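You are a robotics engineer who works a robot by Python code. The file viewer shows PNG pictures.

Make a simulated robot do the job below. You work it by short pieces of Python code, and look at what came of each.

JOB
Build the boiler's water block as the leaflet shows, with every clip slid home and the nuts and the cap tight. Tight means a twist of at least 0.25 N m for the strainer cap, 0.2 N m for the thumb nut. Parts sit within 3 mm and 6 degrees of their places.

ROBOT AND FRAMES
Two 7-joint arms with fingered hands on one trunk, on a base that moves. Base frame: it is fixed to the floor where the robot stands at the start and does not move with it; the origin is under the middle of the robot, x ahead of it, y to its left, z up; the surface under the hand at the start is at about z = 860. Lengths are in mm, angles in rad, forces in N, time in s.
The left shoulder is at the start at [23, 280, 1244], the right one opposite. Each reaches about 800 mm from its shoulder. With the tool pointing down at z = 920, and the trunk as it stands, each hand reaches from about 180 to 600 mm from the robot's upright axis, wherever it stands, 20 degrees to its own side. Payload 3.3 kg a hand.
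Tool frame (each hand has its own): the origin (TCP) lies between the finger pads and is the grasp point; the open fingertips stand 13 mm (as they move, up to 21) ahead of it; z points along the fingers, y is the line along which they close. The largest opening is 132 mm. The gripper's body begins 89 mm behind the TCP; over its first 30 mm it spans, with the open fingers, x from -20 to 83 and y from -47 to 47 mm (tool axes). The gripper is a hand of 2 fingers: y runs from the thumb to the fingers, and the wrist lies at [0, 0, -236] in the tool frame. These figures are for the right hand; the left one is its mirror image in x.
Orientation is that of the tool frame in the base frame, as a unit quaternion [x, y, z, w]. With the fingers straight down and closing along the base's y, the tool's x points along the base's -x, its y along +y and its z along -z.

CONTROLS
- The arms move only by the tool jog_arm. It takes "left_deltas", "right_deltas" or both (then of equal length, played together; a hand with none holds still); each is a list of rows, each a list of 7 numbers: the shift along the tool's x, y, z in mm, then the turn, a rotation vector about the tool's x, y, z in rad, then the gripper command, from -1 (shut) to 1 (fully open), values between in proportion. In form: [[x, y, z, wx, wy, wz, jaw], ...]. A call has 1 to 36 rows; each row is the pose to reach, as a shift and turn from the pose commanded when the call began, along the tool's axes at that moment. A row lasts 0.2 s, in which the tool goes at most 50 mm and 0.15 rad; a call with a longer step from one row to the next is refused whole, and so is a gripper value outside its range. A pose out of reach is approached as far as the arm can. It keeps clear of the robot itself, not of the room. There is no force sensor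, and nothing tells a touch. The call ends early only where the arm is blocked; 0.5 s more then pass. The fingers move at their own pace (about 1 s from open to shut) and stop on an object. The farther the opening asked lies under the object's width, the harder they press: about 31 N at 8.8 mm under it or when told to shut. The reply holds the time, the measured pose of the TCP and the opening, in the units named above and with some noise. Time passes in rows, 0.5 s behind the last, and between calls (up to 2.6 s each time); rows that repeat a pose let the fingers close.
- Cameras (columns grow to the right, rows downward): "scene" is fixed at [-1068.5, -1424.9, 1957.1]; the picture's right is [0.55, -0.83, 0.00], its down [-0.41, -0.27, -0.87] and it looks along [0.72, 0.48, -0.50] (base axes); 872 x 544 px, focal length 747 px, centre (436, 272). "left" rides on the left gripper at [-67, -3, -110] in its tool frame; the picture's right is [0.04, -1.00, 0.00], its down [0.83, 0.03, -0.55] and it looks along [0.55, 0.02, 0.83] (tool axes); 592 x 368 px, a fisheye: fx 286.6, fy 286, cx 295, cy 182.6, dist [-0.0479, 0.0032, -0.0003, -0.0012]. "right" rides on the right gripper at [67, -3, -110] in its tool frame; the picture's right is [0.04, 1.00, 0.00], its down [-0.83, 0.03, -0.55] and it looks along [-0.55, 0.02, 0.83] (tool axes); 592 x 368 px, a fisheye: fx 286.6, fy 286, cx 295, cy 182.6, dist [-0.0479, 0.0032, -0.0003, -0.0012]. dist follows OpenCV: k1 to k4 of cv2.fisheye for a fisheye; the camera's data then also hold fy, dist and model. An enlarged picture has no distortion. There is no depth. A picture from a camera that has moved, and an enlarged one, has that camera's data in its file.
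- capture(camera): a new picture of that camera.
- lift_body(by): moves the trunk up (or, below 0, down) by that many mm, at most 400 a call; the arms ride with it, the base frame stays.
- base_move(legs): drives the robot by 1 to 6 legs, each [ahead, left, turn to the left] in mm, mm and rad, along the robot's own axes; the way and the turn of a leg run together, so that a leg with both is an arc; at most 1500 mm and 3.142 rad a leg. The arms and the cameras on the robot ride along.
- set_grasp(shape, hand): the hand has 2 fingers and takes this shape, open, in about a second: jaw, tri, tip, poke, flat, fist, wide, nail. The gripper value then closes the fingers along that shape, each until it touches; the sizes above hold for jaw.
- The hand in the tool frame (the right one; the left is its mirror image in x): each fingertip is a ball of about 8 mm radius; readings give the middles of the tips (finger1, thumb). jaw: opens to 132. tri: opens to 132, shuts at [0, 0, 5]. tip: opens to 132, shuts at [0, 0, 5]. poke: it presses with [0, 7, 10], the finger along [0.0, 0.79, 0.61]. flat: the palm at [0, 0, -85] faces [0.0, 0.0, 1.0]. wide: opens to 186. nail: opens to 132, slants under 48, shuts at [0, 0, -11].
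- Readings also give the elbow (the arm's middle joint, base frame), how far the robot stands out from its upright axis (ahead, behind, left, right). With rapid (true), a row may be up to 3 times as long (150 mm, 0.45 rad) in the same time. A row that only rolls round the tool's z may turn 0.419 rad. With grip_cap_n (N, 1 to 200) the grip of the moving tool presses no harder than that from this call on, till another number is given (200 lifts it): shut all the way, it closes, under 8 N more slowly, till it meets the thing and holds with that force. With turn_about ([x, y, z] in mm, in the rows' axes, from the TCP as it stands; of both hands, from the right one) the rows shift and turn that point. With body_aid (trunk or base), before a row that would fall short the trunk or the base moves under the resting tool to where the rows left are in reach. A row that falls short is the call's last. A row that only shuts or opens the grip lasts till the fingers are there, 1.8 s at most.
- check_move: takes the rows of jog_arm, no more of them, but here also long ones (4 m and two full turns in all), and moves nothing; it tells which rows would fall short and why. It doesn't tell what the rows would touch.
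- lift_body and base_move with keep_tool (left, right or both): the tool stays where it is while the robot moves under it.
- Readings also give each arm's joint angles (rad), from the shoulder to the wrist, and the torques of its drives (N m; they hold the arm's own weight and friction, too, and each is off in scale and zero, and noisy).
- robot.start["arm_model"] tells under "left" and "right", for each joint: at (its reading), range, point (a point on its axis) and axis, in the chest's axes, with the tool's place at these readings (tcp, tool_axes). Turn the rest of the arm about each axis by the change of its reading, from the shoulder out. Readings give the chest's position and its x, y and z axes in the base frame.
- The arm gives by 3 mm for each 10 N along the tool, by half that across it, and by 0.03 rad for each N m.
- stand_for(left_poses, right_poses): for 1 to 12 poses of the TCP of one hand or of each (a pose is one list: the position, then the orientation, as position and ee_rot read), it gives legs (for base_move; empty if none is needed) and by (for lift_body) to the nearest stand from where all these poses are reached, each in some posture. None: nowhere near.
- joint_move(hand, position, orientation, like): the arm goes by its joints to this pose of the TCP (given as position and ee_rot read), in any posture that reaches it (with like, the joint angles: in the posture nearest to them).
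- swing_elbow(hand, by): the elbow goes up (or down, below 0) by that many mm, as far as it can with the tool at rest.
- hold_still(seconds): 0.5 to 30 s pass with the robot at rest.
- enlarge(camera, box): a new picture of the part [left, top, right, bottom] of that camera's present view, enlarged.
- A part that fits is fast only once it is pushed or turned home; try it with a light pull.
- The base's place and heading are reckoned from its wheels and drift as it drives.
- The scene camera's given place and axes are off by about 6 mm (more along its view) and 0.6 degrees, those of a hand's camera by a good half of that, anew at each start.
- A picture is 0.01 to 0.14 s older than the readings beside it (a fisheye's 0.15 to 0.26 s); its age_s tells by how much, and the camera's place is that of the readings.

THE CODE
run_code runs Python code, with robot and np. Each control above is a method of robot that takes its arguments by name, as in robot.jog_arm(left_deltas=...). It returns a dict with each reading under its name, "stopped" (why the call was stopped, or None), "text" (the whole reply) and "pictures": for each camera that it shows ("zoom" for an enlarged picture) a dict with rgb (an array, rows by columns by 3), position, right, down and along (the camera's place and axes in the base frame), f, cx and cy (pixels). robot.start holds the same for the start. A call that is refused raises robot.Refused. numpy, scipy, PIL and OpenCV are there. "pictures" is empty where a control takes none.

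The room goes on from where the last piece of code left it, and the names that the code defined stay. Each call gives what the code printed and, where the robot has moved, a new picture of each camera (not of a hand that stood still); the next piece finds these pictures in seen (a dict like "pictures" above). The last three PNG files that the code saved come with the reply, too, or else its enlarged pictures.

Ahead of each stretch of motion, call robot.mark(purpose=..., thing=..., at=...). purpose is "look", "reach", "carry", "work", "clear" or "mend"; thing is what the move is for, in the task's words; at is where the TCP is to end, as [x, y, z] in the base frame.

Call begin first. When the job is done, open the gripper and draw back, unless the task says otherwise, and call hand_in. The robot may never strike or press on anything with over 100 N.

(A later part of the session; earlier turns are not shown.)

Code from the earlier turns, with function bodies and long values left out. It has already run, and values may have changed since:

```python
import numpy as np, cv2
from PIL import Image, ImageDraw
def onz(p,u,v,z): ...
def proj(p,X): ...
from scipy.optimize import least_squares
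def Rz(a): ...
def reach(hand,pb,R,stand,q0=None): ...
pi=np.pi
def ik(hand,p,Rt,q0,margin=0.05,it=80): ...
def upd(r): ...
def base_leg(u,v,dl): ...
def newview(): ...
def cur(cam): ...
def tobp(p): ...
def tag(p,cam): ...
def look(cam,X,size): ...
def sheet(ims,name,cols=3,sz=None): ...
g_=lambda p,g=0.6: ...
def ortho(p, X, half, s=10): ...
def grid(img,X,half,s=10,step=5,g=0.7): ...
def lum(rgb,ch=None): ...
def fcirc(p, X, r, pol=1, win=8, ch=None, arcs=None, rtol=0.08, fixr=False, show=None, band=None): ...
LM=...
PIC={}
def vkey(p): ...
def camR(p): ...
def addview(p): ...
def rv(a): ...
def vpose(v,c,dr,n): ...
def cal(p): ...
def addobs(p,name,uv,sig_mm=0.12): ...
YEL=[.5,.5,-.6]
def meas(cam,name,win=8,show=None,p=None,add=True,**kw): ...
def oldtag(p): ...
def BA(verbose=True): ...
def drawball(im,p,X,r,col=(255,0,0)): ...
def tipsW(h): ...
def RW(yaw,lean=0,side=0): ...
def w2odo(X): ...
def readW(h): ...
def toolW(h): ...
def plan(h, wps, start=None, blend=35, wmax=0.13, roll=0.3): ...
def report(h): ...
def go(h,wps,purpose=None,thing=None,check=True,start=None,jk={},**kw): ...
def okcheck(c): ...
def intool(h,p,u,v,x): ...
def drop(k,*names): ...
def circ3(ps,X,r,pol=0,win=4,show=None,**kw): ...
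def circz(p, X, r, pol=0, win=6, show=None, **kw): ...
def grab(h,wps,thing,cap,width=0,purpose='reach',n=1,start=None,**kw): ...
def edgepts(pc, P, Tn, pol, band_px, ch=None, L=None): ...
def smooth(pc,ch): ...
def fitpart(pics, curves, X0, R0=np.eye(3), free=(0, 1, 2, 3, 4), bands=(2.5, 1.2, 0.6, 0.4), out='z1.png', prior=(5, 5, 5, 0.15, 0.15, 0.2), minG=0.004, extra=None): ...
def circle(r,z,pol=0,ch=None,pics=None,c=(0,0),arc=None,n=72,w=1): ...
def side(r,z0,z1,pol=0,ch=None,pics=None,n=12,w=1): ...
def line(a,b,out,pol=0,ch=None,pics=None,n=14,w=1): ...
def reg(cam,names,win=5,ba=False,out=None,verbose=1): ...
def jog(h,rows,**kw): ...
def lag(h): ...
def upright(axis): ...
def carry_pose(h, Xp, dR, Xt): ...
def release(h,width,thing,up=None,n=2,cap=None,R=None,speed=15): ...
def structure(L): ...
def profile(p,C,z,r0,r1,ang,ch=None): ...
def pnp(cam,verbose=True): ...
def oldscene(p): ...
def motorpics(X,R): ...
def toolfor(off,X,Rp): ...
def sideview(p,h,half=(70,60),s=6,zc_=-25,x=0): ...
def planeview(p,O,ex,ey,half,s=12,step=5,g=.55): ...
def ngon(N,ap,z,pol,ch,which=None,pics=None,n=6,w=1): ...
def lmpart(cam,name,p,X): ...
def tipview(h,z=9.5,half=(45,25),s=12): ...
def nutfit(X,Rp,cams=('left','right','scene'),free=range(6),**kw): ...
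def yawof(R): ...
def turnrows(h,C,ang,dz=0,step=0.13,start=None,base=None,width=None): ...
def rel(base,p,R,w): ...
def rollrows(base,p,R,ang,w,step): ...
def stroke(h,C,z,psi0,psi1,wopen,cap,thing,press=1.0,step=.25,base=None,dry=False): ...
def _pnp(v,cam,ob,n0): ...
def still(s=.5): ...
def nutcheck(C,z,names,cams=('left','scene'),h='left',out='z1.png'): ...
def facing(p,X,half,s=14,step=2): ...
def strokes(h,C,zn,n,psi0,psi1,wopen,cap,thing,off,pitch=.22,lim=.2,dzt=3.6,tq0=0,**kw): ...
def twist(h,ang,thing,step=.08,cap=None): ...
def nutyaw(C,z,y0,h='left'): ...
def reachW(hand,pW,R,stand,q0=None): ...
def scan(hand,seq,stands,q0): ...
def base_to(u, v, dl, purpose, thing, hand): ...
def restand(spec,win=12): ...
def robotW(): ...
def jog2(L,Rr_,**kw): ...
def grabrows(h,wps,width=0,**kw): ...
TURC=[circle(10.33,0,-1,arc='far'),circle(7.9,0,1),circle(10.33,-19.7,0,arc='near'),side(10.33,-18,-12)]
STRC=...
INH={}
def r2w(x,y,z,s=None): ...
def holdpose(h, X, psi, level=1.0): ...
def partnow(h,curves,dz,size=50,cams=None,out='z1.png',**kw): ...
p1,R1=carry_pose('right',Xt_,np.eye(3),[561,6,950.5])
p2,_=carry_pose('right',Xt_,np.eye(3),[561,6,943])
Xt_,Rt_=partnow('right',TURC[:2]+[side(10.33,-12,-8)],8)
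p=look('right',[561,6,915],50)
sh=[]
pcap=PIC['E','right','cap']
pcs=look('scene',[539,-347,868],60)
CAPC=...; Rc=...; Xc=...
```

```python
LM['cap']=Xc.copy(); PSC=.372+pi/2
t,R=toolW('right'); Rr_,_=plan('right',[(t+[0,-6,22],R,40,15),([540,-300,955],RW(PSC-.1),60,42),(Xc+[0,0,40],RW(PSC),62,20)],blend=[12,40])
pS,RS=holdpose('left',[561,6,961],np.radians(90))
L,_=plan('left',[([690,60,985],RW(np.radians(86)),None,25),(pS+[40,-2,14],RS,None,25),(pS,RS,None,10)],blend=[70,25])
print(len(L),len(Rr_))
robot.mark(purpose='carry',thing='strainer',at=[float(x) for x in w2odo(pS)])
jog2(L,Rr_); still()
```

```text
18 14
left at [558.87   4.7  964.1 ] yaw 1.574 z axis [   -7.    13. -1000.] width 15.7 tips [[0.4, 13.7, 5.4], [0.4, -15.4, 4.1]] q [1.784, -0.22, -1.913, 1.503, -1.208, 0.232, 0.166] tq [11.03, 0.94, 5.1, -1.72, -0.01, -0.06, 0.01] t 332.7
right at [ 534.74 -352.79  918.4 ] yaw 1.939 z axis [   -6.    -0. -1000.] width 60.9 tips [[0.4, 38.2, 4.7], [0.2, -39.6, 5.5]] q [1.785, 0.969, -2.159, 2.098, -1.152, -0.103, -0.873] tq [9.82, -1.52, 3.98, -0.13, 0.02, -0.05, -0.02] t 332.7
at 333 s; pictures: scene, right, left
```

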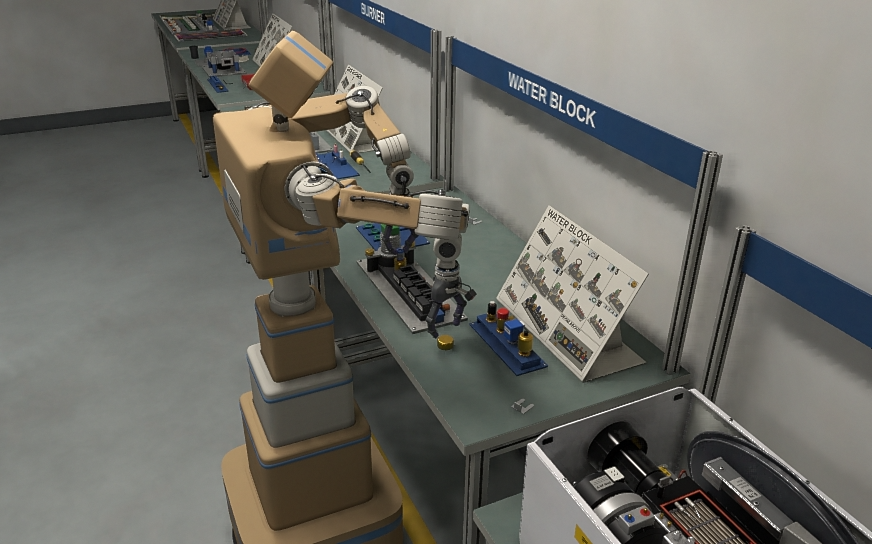

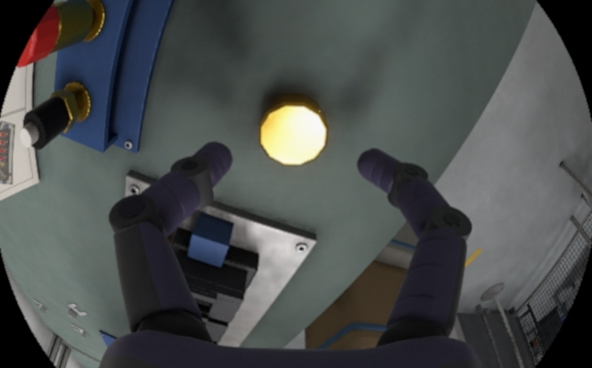

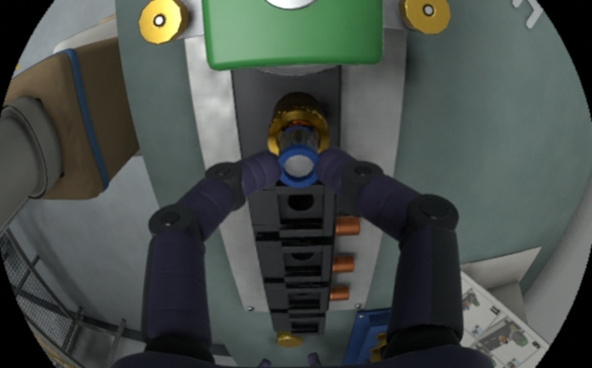

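```python
reg('left',['sNR','sFR','studN','studF','b2']); lag('left')
Xs_,Rs_=partnow('left',STRC,12)
```

```text
sNR [-1.16 -0.07] r2.29 q0.04  | sFR [-0.26 -0.5 ] r2.28 q0.04  | studN [-0.59  1.75] r2.00 q0.03  | studF [0.66 1.45] r2.00 q0.03  | b2 [-0.42  0.45] r9.57 q0.06  | 
pnp left [ 0.06 -1.48 -1.19 -0.29  0.42  2.27] {'sNR': 0.3, 'sFR': 0.5, 'studN': 0.3, 'studF': 0.4, 'b2': 0.7}
toolW [559.41   5.13 963.28] z [   -9.    16. -1000.] read [558.76   4.51 964.1 ]
actual-commanded [-0.24 -0.73 -0.42] [0.21 3.37 1.84]
part at [560.96   5.19 959.89] axis [   5.    4. 1000.] yaw 0.874 sd [0.02 0.03 0.04 1.15 1.19] n 323 med res 0.45
in hand [ 0.01 -1.58  3.38] [-0.02  0.   -1.  ]
at 333 s; pictures: z1.png
```

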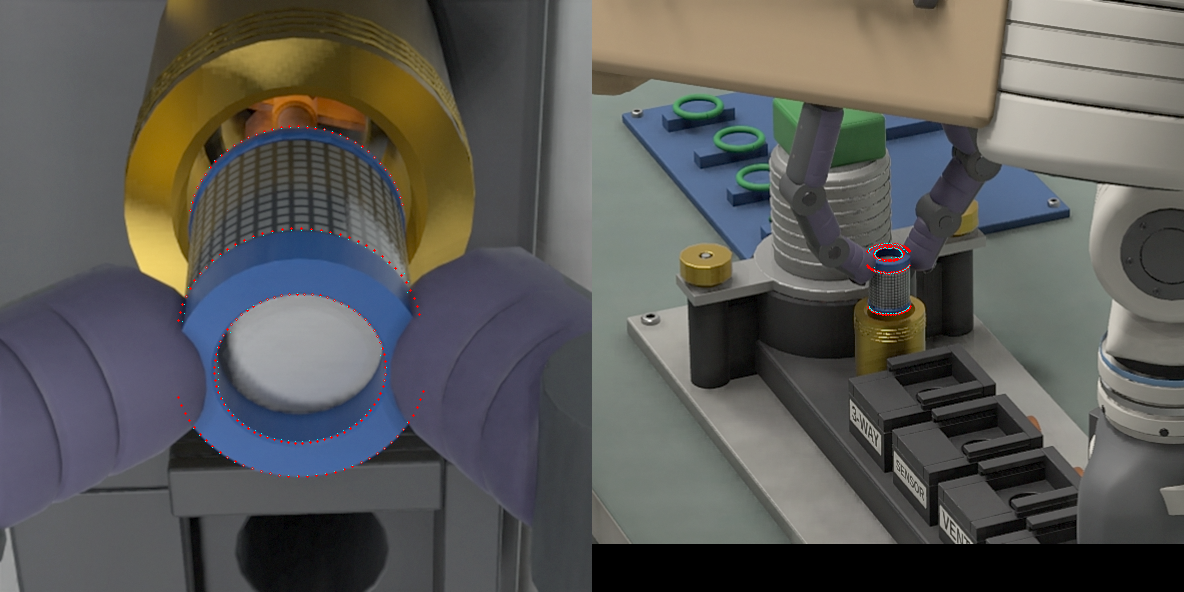

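```python
p1,R1=carry_pose('left',Xs_,np.eye(3),[561.1,6,958]); p2,_=carry_pose('left',Xs_,np.eye(3),[561.1,6,943])
go('left',[(p1,R1,None,2),(p2,R1,None,4)],'carry','strainer',blend=.5)
t,R=readW('left'); print(t-p2)
if t[2]-p2[2]<2.5:
    release('left',34,'strainer',n=1); still()
    reg('left',['sNR','sFR','studN','studF','brass'])
    X=np.array([561,6,934.5]); fitpart([look('left',X,50),look('scene',X,50)],STRC[:2],X,bands=(3,1.5,.6,.4))
```

```text
7 rows; aim [559.55   5.95 946.39]
left at [558.68   7.07 946.8 ] yaw 1.572 z axis [   -8.    14. -1000.] width 16.4 tips [[0.4, 13.7, 5.4], [0.4, -15.4, 4.1]] q [1.744, -0.227, -1.943, 1.484, -1.189, 0.204, 0.154] tq [11.9, 0.65, 5.11, -1.6, -0.04, -0.15, 0.02] t 334.7
[-0.87  1.12  0.41]
left at [558.6    7.01 946.9 ] yaw 1.572 z axis [   -8.    14. -1000.] width 33.9 tips [[0.3, 24.4, 5.5], [0.4, -26.1, 3.8]] q [1.745, -0.227, -1.943, 1.484, -1.189, 0.202, 0.154] tq [11.84, 0.85, 5.18, -1.47, 0.0, -0.11, 0.0] t 335.7
sNR [-0.92  0.53] r2.26 q0.04  | sFR [-1.11  0.11] r2.27 q0.04  | studN [-0.53 -0.29] r2.00 q0.03  | studF [-0.29 -0.55] r2.00 q0.00  | brass [-0.58 -0.49] r17.03 q0.05  | 
pnp left [ 0.5   0.64 -0.2  -1.68  0.46  1.89] {'sNR': 0.3, 'sFR': 0.3, 'studN': 0.1, 'studF': 0.1, 'brass': 0.2}
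toolW [559.98   6.12 946.28] z [   -9.    16. -1000.] read [558.6    7.01 946.9 ]
part at [561.66   6.06 935.59] axis [   2.   14. 1000.] yaw -0.000 sd [0.02 0.03 0.06 3.79 5.97] n 212 med res 0.43
at 336 s; pictures: scene, left, z1.png
```

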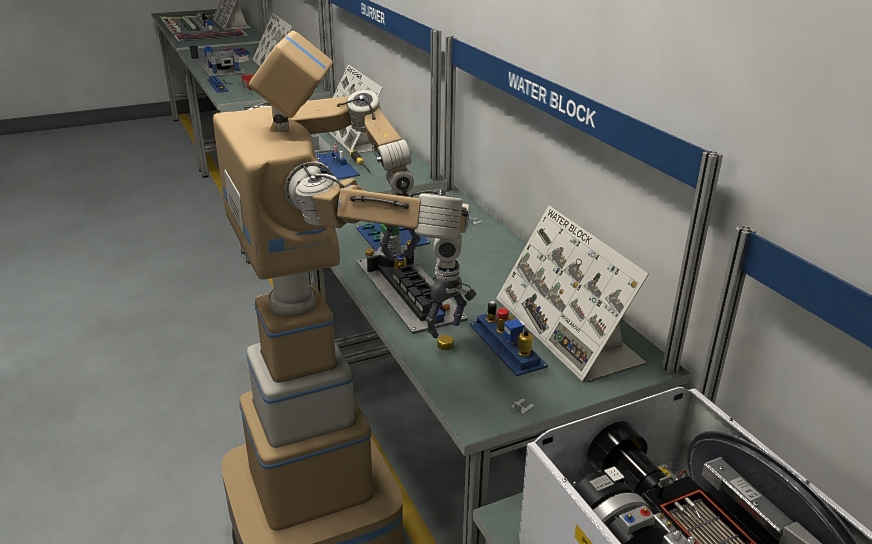

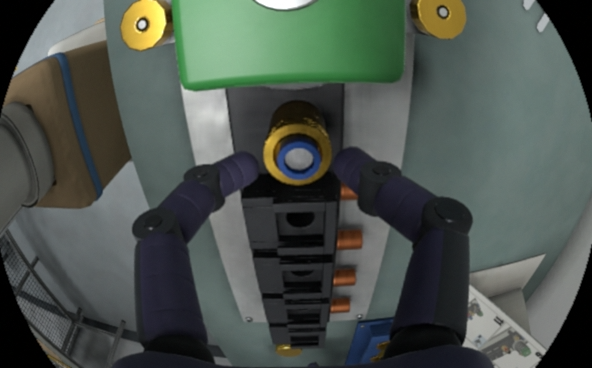

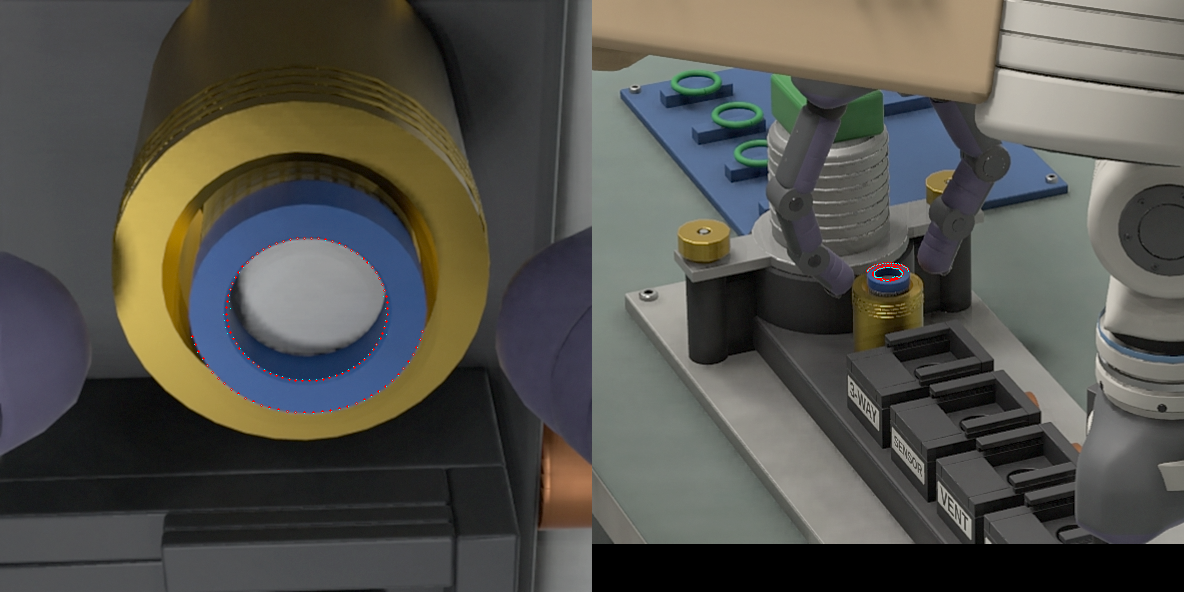

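```python
pc2=look('right',Xc,70); X2,R2=fitpart([pc2],CAPC,Xc,Rz(.372),free=(0,1,2),out=None); lmpart('right','cap',pc2,X2); reg('right',['sNR','rS1'])
PIC['F','f1']=look('right',[681,-334,910],90)
t,R=toolW('left'); L,_=plan('left',[(t+[0,-2,85],R,44,25),([590,230,1040],RW(np.radians(100)),46,42),([605,455,1000],RW(np.radians(110)),46,36)],blend=[14,80])
Rt=RW(PSC); Rr_,_=plan('right',[(Xc+[0,0,1.8]-Rt@[.5,-.3,0],Rt,56,12)])
n=len(L); Rr_=Rr_+[Rr_[-1]]+[Rr_[-1][:6]+[-1]]*(n-len(Rr_)-1)
robot.mark(purpose='reach',thing='strainer cap',at=[float(x) for x in w2odo(Xc+[0,0,1.8])])
jog2(L,Rr_,grip_cap_n=18); still()
reg('right',['sNR','rS1']); t,R=toolW('right'); INH['right']=(R.T@(Xc-t),R.T@Rc)
Xc_,Rc_=partnow('right',CAPC,8,70,free=range(6))
```

```text
part at [ 535.35 -350.89  877.82] axis [   0.    0. 1000.] yaw 0.372 sd [0.03 0.06 0.13] n 72 med res 0.35
sNR [-0.45  0.38] r2.35 q0.00  | rS1 [-0.26  0.01] r1.65 q0.00  | 
pnp right [ 0.81 -0.1  -0.36  0.66  0.37  2.64] {'cap': 0.3, 'sNR': 0.2, 'rS1': 0.2}
toolW [ 535.   -352.17  918.28] z [   -6.     1. -1000.] read [ 534.76 -353.01  918.4 ]
left at [ 605.59  453.37 1000.1 ] yaw 1.916 z axis [    3.     1. -1000.] width 45.3 tips [[0.4, 31.5, 5.9], [-0.3, -31.5, 5.4]] q [2.053, 1.031, -2.213, 1.709, -1.307, 0.197, -0.593] tq [9.81, -4.45, 5.69, -2.11, 0.02, 0.02, -0.1] t 341.0
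right at [ 536.05 -350.19  879.  ] yaw 1.947 z axis [    1.    -3. -1000.] width 36.5 tips [[0.5, 25.2, 5.4], [-0.2, -24.9, 4.1]] q [1.658, 0.937, -2.18, 2.012, -1.052, -0.185, -0.942] tq [11.46, 0.06, 4.01, 0.65, -0.11, -0.06, 0.08] t 341.0
sNR [0.41 0.04] r2.34 q0.00  | rS1 [ 0.06 -0.03] r1.63 q0.00  | 
pnp right [-0.06 -0.29  0.23  0.09  0.13  1.18] {'sNR': 0.0, 'rS1': 0.0}
toolW [ 535.79 -350.29  879.78] z [    1.    -5. -1000.] read [ 535.99 -350.46  879.7 ]
part at [ 536.34 -352.11  878.68] axis [ 15. -78. 997.] yaw 0.362 sd [0.1  0.13 0.1  8.68 7.64 8.31] n 124 med res 0.46
in hand [1.89 0.16 1.11] [ 0.08  0.02 -1.  ]
at 341 s; pictures: scene, right, left, z1.png
```

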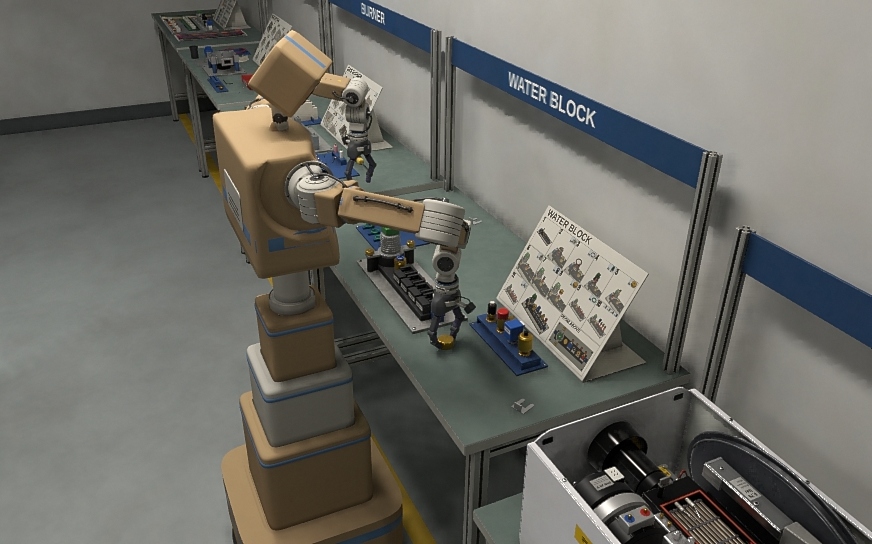

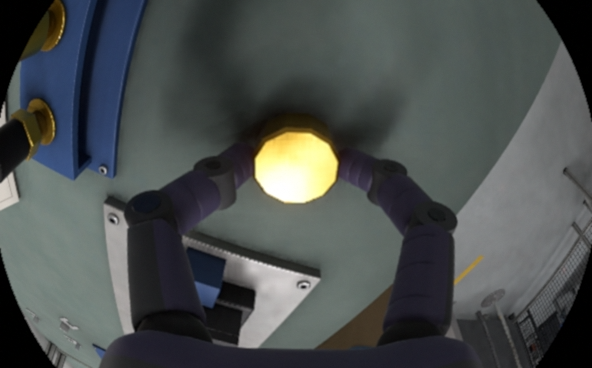

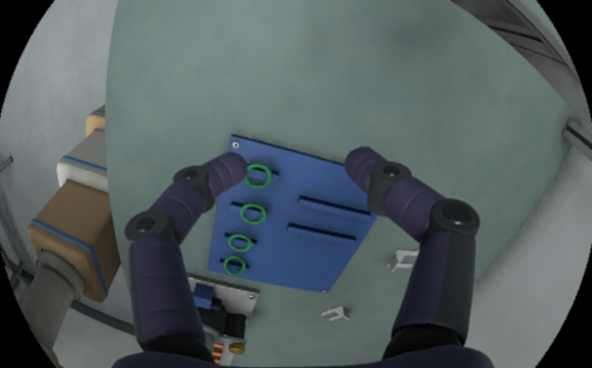

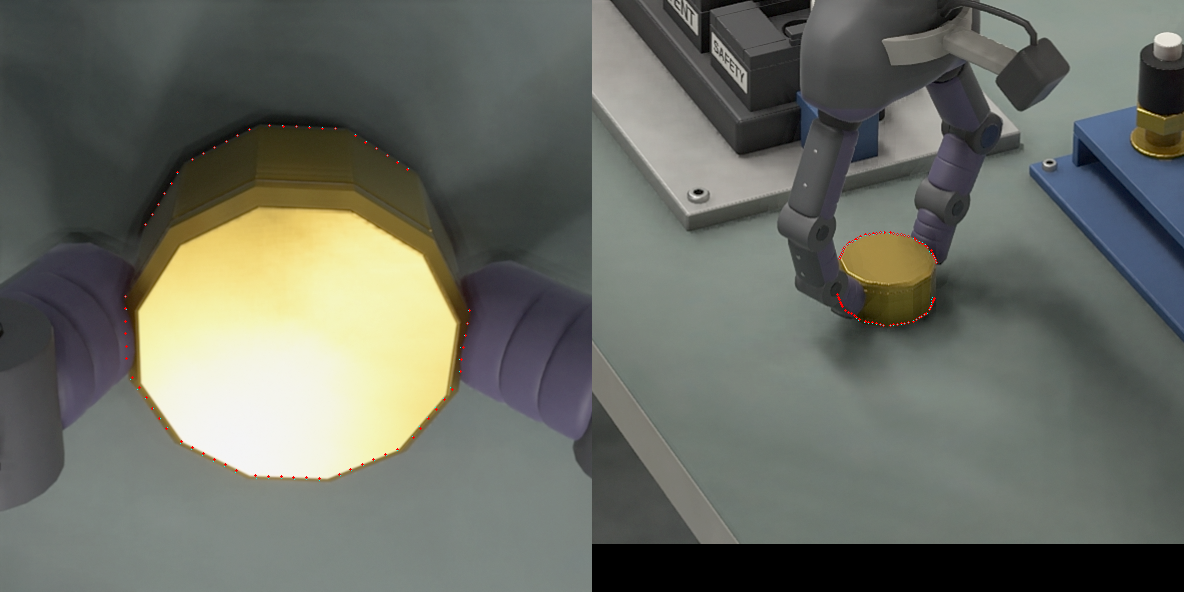

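```python
import inspect
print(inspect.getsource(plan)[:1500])
h='right'; t,R=toolW(h); print(t,robotW())
pH,RH=holdpose(h,[561,6,968],np.radians(138),level=0.6)
print(pH,RH[:,2])
print(CAPC)
```

```text
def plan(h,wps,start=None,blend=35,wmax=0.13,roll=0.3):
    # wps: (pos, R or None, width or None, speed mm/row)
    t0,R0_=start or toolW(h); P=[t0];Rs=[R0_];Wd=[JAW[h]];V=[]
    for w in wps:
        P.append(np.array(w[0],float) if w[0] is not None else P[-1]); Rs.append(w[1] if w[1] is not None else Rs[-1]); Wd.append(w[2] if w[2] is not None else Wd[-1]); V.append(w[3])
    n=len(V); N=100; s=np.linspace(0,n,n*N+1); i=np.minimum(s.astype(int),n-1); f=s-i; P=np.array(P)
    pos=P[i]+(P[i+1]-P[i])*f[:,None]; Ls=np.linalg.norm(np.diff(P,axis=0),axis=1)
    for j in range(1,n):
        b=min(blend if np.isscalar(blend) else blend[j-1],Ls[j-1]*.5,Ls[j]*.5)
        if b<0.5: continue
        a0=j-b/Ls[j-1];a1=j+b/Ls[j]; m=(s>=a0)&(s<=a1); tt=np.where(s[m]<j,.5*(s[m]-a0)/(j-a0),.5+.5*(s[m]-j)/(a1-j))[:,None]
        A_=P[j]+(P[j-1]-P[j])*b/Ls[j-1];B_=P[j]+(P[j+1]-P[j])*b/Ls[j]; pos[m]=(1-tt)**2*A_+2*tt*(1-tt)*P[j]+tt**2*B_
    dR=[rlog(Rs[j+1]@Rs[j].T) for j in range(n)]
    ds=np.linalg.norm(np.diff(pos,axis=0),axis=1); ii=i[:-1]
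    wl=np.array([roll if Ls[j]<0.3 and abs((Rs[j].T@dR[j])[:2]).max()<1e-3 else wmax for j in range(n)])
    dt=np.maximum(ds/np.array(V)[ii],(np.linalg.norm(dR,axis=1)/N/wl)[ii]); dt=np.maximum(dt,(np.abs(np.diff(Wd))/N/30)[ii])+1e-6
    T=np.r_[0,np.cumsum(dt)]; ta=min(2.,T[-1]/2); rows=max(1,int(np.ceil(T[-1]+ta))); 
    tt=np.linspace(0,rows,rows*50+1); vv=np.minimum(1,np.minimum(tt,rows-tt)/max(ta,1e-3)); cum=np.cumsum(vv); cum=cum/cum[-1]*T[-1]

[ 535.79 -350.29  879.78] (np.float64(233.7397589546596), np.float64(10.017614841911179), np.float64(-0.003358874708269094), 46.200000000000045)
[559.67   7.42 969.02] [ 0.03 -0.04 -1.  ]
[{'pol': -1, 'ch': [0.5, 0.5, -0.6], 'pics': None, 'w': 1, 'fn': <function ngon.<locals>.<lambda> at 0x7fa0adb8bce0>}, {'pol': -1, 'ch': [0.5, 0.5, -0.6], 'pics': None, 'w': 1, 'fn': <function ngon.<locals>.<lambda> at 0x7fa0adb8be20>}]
at 341 s; pictures: none, as the robot has not moved
```

```python
t,R=toolW(h)
go(h,[(t+[0,0,30],None,None,12),([545,-300,985],None,None,35),([pH[0],-40,985],RH,None,45),(pH,RH,None,20)],'carry','brass cap',blend=30)
still()
ps=[look('right',[561,6,950],110),look('scene',[561,6,950],110)]
sheet([g_(p) for p in ps],'z1.png',2)
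```

```text
16 rows; aim [559.67   7.42 969.02]
right at [560.22   7.44 970.2 ] yaw 2.400 z axis [  29.  -37. -999.] width 36.5 tips [[0.5, 25.2, 5.4], [-0.2, -24.9, 4.1]] q [1.813, -0.264, -1.932, 1.508, -1.204, 0.227, -0.637] tq [13.28, 2.33, 4.33, -1.47, -0.13, -0.1, 0.08] t 345.6
at 346 s; pictures: scene, right, z1.png
```

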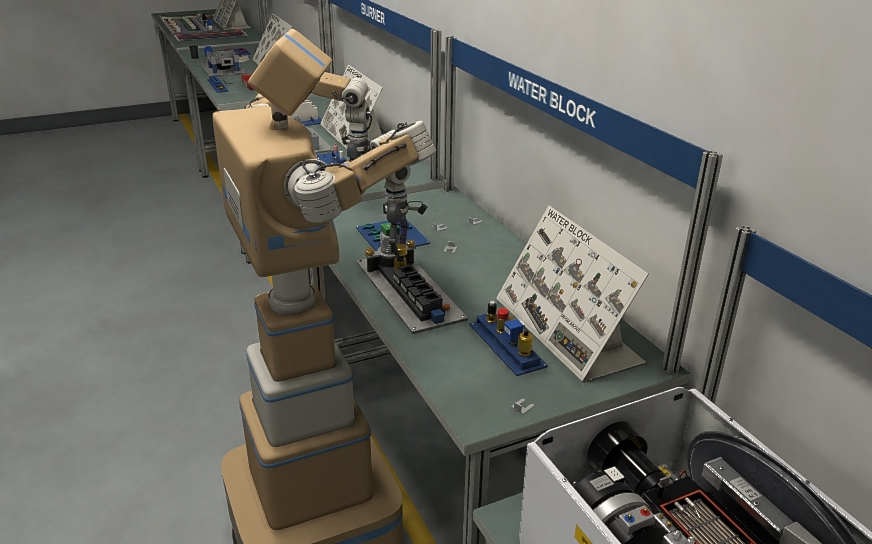

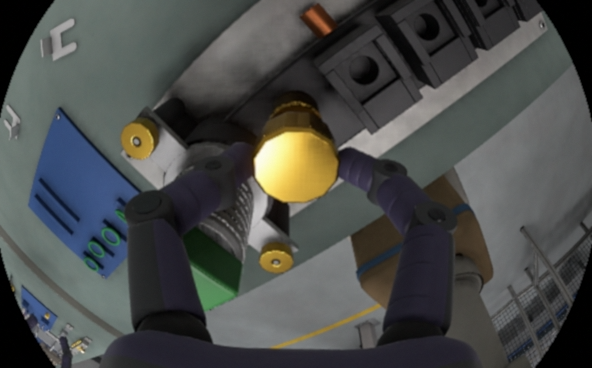

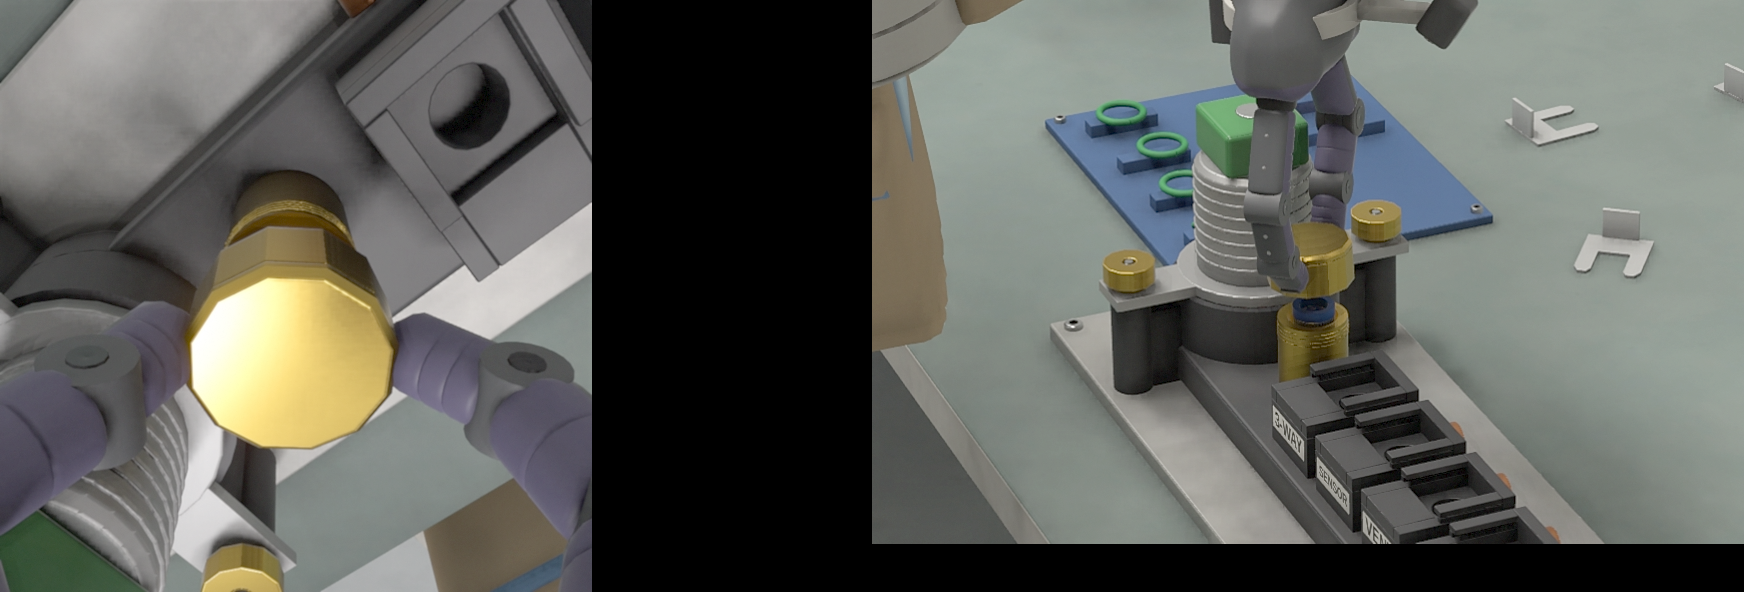

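```python
reg('right',['b1','b2','studN','studF','sNR'],out='z2.png')
X,Rp=partnow('right',CAPC,8,size=70)
print(X,Rp[:,2])
p=look('scene',[561,6,945],60); facing(p,[561,6,945],(35,35),s=12).save('z3.png')
```

```text
b1 [1.24 0.37] r9.75 q0.04  | b2 [1.11 0.22] r9.71 q0.04  | studN [0.82 1.13] r2.00 q0.04  | studF [1.67 1.01] r2.00 q0.03  | sNR [ 0.94 -0.16] r2.15 q0.08 DROPPED | 
pnp right [-1.3  -0.04 -0.71 -1.86  0.52  1.36] {'b1': 0.4, 'b2': 0.3, 'studN': 0.3, 'studF': 0.2}
toolW [559.56   7.66 970.65] z [  29.  -39. -999.] read [560.27   7.36 970.2 ]
part at [560.02   5.87 969.12] axis [-46. -68. 997.] yaw 0.817 sd [ 0.14  0.1   0.09  7.89 10.53] n 115 med res 0.58
in hand [1.46 0.99 1.61] [ 0.06  0.09 -0.99]
[560.02   5.87 969.12] [-0.05 -0.07  1.  ]
elev 27.799992657439933
at 346 s; pictures: z2.png, z1.png, z3.png
```

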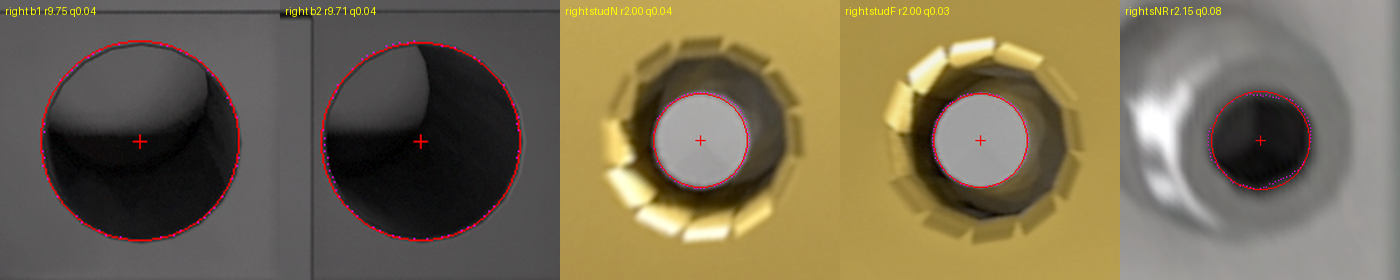

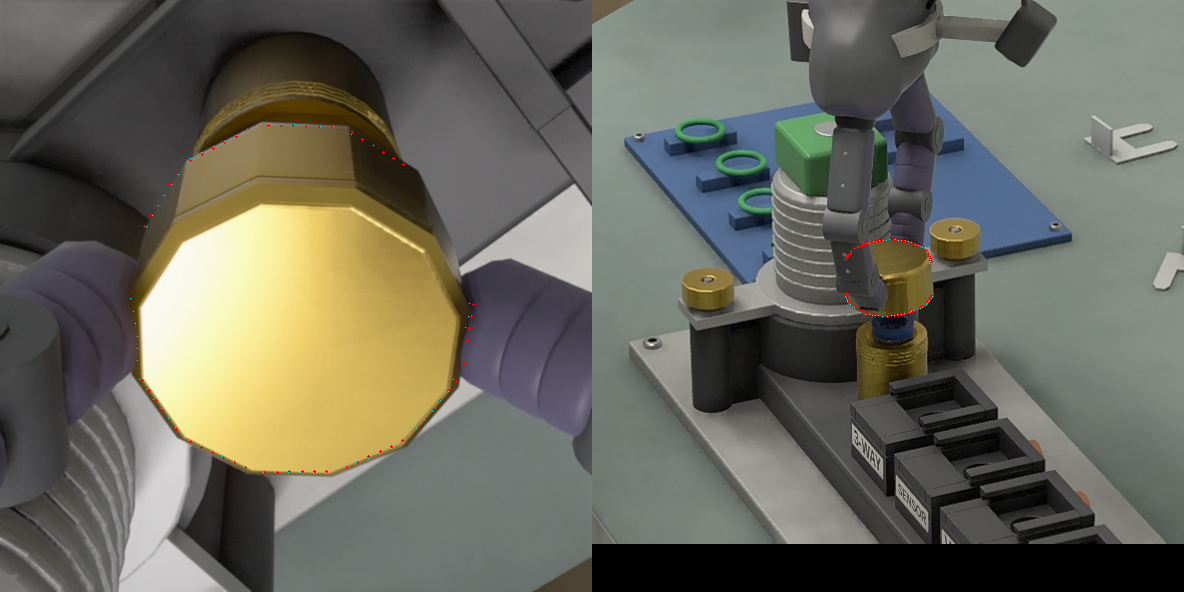

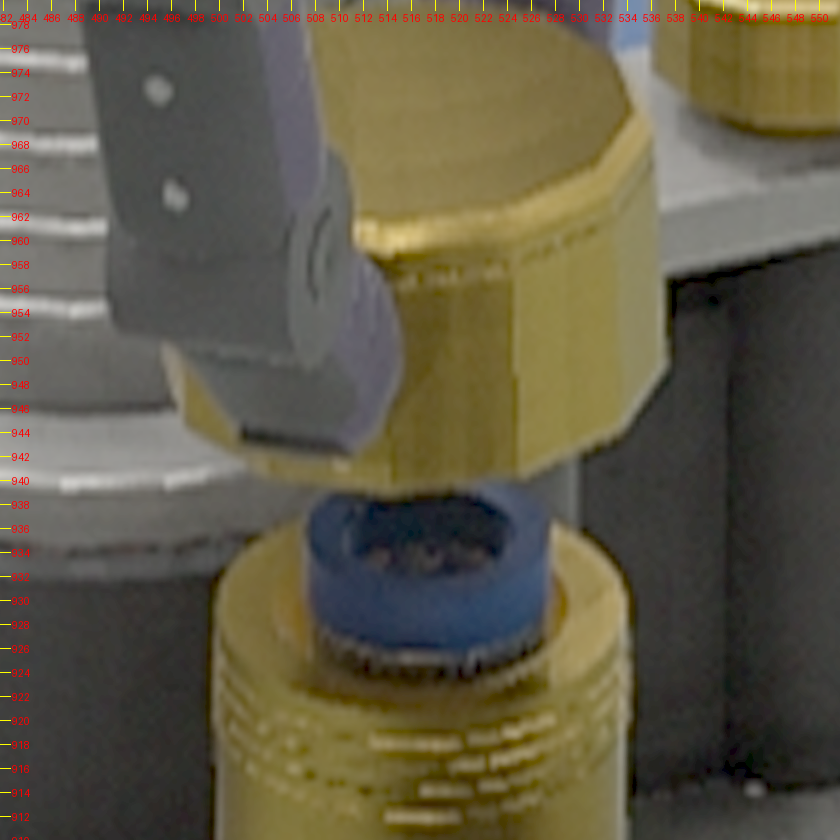

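```python
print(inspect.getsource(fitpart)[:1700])
for c in CAPC:
    cc=c['fn'](np.array([100,0,100.])); print(cc['pts'][:2],len(cc['pts']))
pr=look('right',X-[0,0,8],62); ps=look('scene',X-[0,0,8],60)
Image.fromarray(pr['rgb']).resize((1184,1184),Image.BICUBIC).save('z1.png')
print(pr['rgb'].shape,ps['rgb'].shape)
```

```text
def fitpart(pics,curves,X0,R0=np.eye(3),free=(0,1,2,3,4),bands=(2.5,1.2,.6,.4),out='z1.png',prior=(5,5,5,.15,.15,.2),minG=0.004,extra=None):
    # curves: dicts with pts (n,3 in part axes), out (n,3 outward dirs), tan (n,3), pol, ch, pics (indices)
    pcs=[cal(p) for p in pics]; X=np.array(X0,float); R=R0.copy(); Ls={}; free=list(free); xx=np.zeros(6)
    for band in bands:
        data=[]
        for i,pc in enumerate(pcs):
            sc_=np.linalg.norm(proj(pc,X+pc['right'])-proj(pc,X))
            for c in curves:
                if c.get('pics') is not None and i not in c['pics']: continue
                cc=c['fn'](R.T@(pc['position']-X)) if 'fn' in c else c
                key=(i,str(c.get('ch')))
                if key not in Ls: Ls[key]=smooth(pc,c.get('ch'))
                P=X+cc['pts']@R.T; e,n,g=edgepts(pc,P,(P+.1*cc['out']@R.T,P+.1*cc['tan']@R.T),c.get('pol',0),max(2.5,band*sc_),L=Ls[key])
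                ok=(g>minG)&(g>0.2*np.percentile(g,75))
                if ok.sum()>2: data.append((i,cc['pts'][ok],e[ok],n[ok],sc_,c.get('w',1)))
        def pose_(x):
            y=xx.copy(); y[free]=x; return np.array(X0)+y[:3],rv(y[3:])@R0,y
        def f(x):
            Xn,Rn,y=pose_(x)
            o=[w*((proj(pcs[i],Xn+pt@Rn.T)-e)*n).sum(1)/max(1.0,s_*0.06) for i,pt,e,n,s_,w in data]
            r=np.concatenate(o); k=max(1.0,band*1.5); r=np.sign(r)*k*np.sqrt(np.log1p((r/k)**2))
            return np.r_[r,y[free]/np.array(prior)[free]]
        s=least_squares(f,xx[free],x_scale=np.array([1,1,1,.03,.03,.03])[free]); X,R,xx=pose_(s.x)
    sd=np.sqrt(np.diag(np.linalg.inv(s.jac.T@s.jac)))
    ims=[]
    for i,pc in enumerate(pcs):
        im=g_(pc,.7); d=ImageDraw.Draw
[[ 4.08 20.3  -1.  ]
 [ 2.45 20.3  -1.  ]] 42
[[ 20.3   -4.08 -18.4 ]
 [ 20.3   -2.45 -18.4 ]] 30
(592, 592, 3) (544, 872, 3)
at 346 s; pictures: z1.png
```

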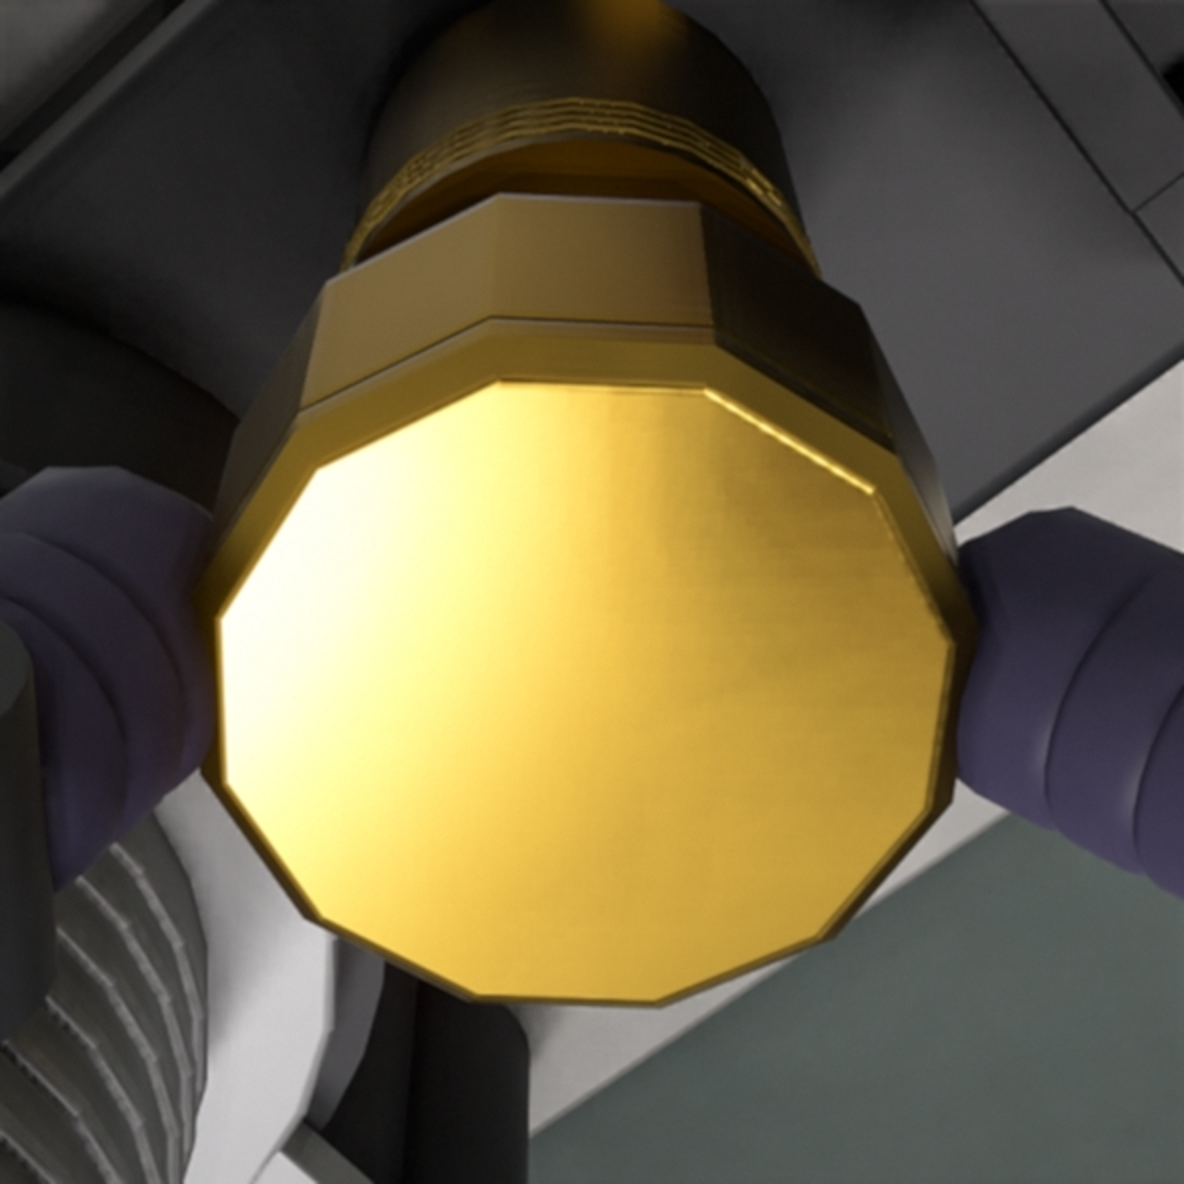

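```python
top=np.array([(497,384),(706,391),(872,492),(948,645),(930,806),(826,933),(657,1000),(474,994),(321,916),(226,780),(221,620),(319,469)])/2-.25
bot={0:(499,194),1:(700,203),2:(860,304),11:(327,281),10:(232,436)}
pc=cal(pr)
# angle of vertex 0 in W
P0=onz(pc,*top[0],X[2]); P1=onz(pc,*top[1],X[2]); a0=np.arctan2(*(P0-X)[1::-1]); a1=np.arctan2(*(P1-X)[1::-1]); sg=np.sign((a1-a0+pi)%(2*pi)-pi); print(a0,a1,sg)
def f(x):
    R_=rv([x[3],x[4],0])@Rz(x[5]); a=sg*np.arange(12)*pi/6; o=np.c_[np.cos(a),np.sin(a),0*a]
    r=[(proj(pc,x[:3]+(o*x[6])@R_.T)-top).ravel()]
    for k,uv in bot.items(): r.append(proj(pc,x[:3]+R_@(o[k]*20.3/np.cos(pi/12)+[0,0,-x[7]]))-(np.array(uv)/2-.25))
    r.append([(x[7]-19.5)*2,(x[2]-X[2])*1])
    return np.concatenate(r)
s=least_squares(f,np.r_[X,0,0,a0,19,19.5]); print(s.x,np.sqrt(np.mean(s.fun**2)),np.sqrt(np.diag(np.linalg.inv(s.jac.T@s.jac))))
Rc=rv([s.x[3],s.x[4],0])@Rz(s.x[5]+pi/12); print(Rc[:,2])
CAP2=[ngon(12,s.x[6]*np.cos(pi/12),0,-1,None,pics=[0]),ngon(12,20.3,-s.x[7],-1,YEL,'near'),ngon(12,20.3,-1.,-1,YEL,'far',pics=[1])]
X2,R2=fitpart([pr,ps],CAP2,s.x[:3],Rc,free=range(6),bands=(1.2,.6,.4))
```

```text
-0.4054638549351801 -1.0039069320297778 -1.0
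[559.83   7.17 970.42  -0.05  -0.05  -0.48  19.36  20.23] 1.1202513636260083 [0.14 0.12 0.34 0.   0.   0.   0.08 0.2 ]
[-0.05  0.05  1.  ]
part at [559.77   7.34 970.08] axis [-47.  29. 998.] yaw -0.224 sd [0.03 0.03 0.08 3.22 2.41 5.79] n 148 med res 0.51
at 346 s; pictures: z1.png
```

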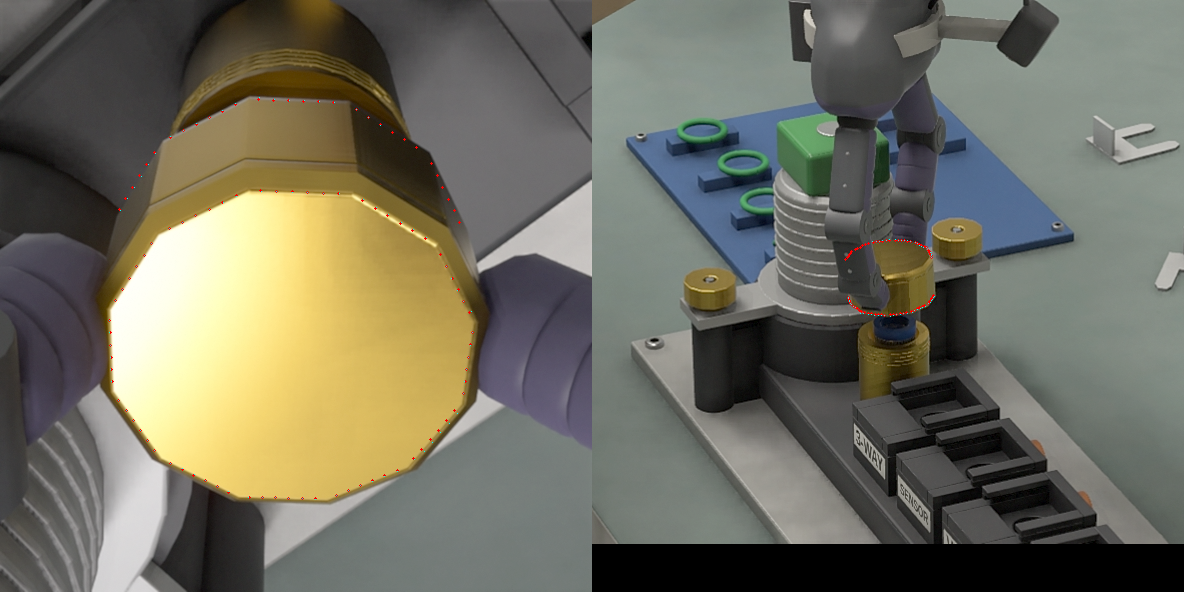

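```python
t,R=toolW(h); ax=np.array([-.048,.038,1]); ax/=np.linalg.norm(ax)
R2b=rv(np.cross(R2[:,2],ax))@R2
INH[h]=(R.T@(np.array([559.8,7.3,970.2])-t),R.T@R2b); print(INH[h])
pH,RH=holdpose(h,[561,6,953],np.radians(138))
go(h,[(pH,RH,None,8)],'carry','brass cap')
still(); reg('right',['b1','b2','studN','studF'])
X,Rp=partnow('right',CAP2,8,size=62,free=range(6),bands=(1.5,.8,.4))
```

```text
(array([0.39, 0.1 , 0.47]), array([[ 0.87, -0.49, -0.01],
       [-0.49, -0.87,  0.01],
       [-0.02, -0.01, -1.  ]]))
4 rows; aim [560.78   6.34 953.48]
right at [561.72   5.44 952.4 ] yaw 2.408 z axis [  -16.    -3. -1000.] width 36.5 tips [[0.5, 25.2, 5.4], [-0.2, -24.9, 4.1]] q [1.761, -0.229, -1.96, 1.475, -1.155, 0.23, -0.702] tq [12.99, 0.82, 4.54, -1.52, 0.05, 0.03, 0.0] t 347.3
b1 [0.68 0.97] r9.67 q0.05  | b2 [0.49 1.1 ] r9.62 q0.05  | studN [1.13 0.57] r2.00 q0.03  | studF [0.65 0.48] r2.00 q0.01  | 
pnp right [-0.33 -0.78  0.37 -0.23  1.07  1.83] {'b1': 0.4, 'b2': 0.3, 'studN': 0.1, 'studF': 0.1}
toolW [562.12   5.86 953.17] z [  -17.    -4. -1000.] read [561.47   5.64 952.5 ]
part at [562.38   5.49 952.75] axis [   0.    5. 1000.] yaw -0.215 sd [0.03 0.04 0.08 3.02 2.1  5.76] n 139 med res 0.36
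in hand [0.44 0.09 0.42] [-0.01  0.01 -1.  ]
at 348 s; pictures: scene, right, z1.png
```

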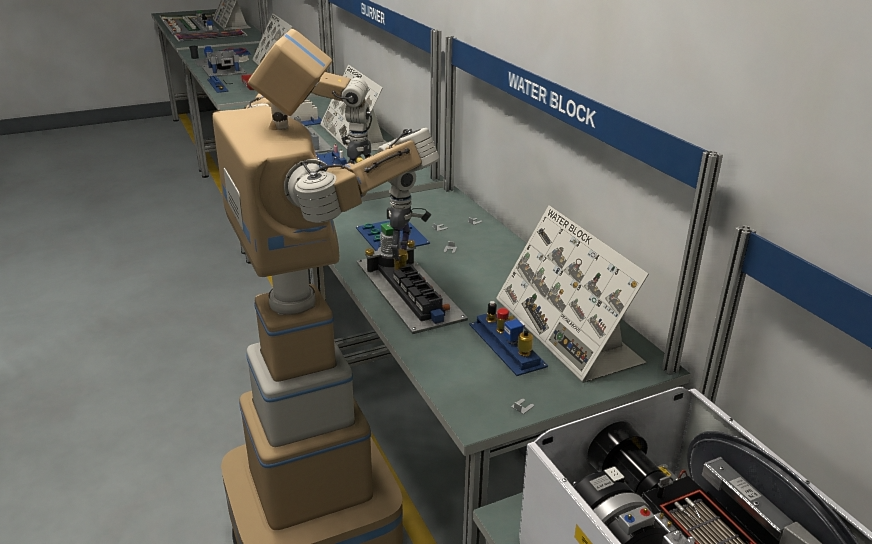

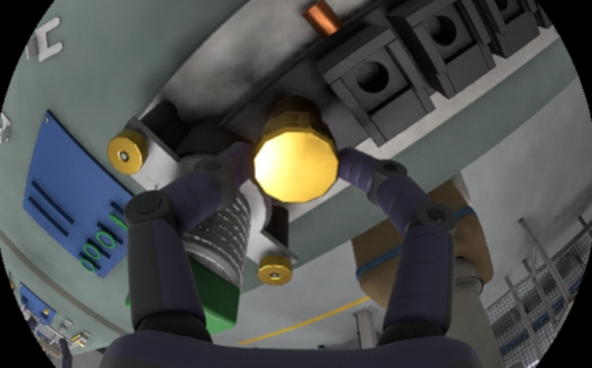

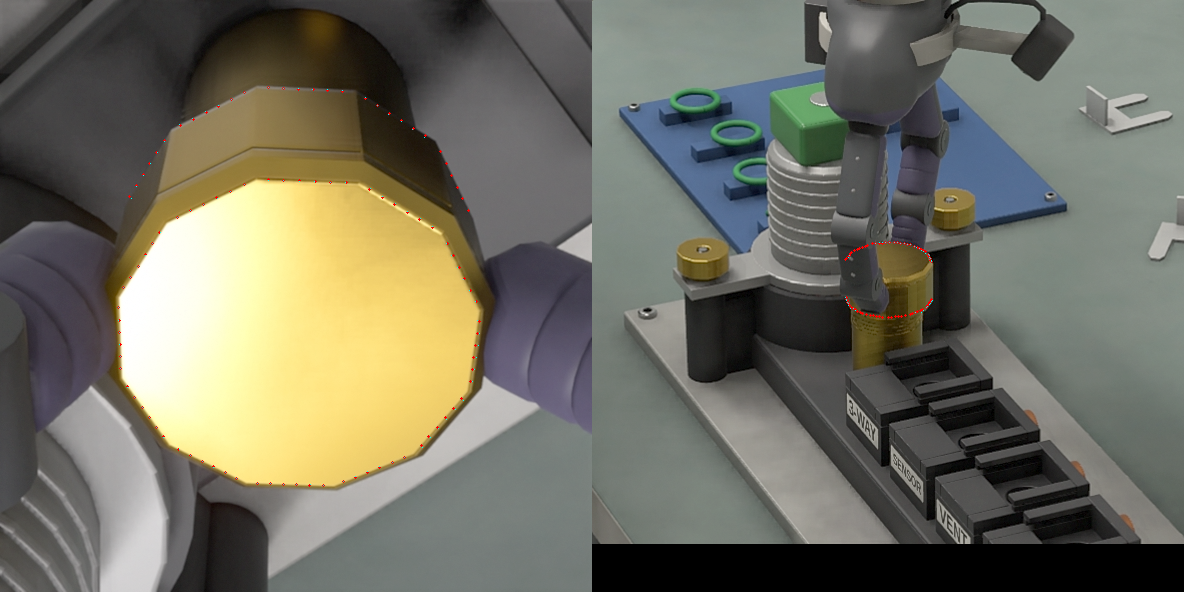

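```python
lag(h); t,R=toolW(h)
d=np.array([561-X[0],6-X[1],0])
go(h,[(t+d+[0,0,-1],None,None,1.5),(t+d+[0,0,-7.5],None,None,2.5)],'carry','brass cap',blend=0)
still(); reg('right',['b1','b2','studN','studF']); lag(h)
X,Rp=partnow('right',CAP2,8,size=62,free=range(6),bands=(1.5,.8,.4))
```

```text
actual-commanded [-0.33 -0.67  0.05] [-3.65  0.62 -2.25]
6 rows; aim [560.74   6.36 945.67]
right at [561.25   7.86 945.9 ] yaw 2.411 z axis [  -16.    -3. -1000.] width 36.3 tips [[0.2, 26.2, 4.6], [-0.2, -24.9, 4.1]] q [1.744, -0.234, -1.97, 1.47, -1.147, 0.216, -0.702] tq [13.35, 1.44, 3.72, -1.36, -0.36, -0.21, 0.07] t 349.2
b1 [ 0.59 -0.85] r9.75 q0.05  | b2 [ 0.44 -1.12] r9.69 q0.05  | studN [0.03 0.28] r2.00 q0.05  | studF [1.2  0.28] r2.00 q0.04  | 
pnp right [-0.75  0.96 -1.   -0.94  1.02  1.46] {'b1': 0.4, 'b2': 0.4, 'studN': 0.3, 'studF': 0.3}
toolW [560.75   6.33 945.81] z [  -15.    -2. -1000.] read [561.25   7.86 946.  ]
actual-commanded [-0.32 -0.73  0.19] [-1.32 -1.08 -2.68]
part at [560.84   6.04 945.29] axis [ -12.    2. 1000.] yaw -0.216 sd [0.03 0.04 0.09 3.11 2.01 5.67] n 143 med res 0.37
in hand [0.26 0.15 0.51] [-0.02  0.02 -1.  ]
at 350 s; pictures: scene, right, z1.png
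```

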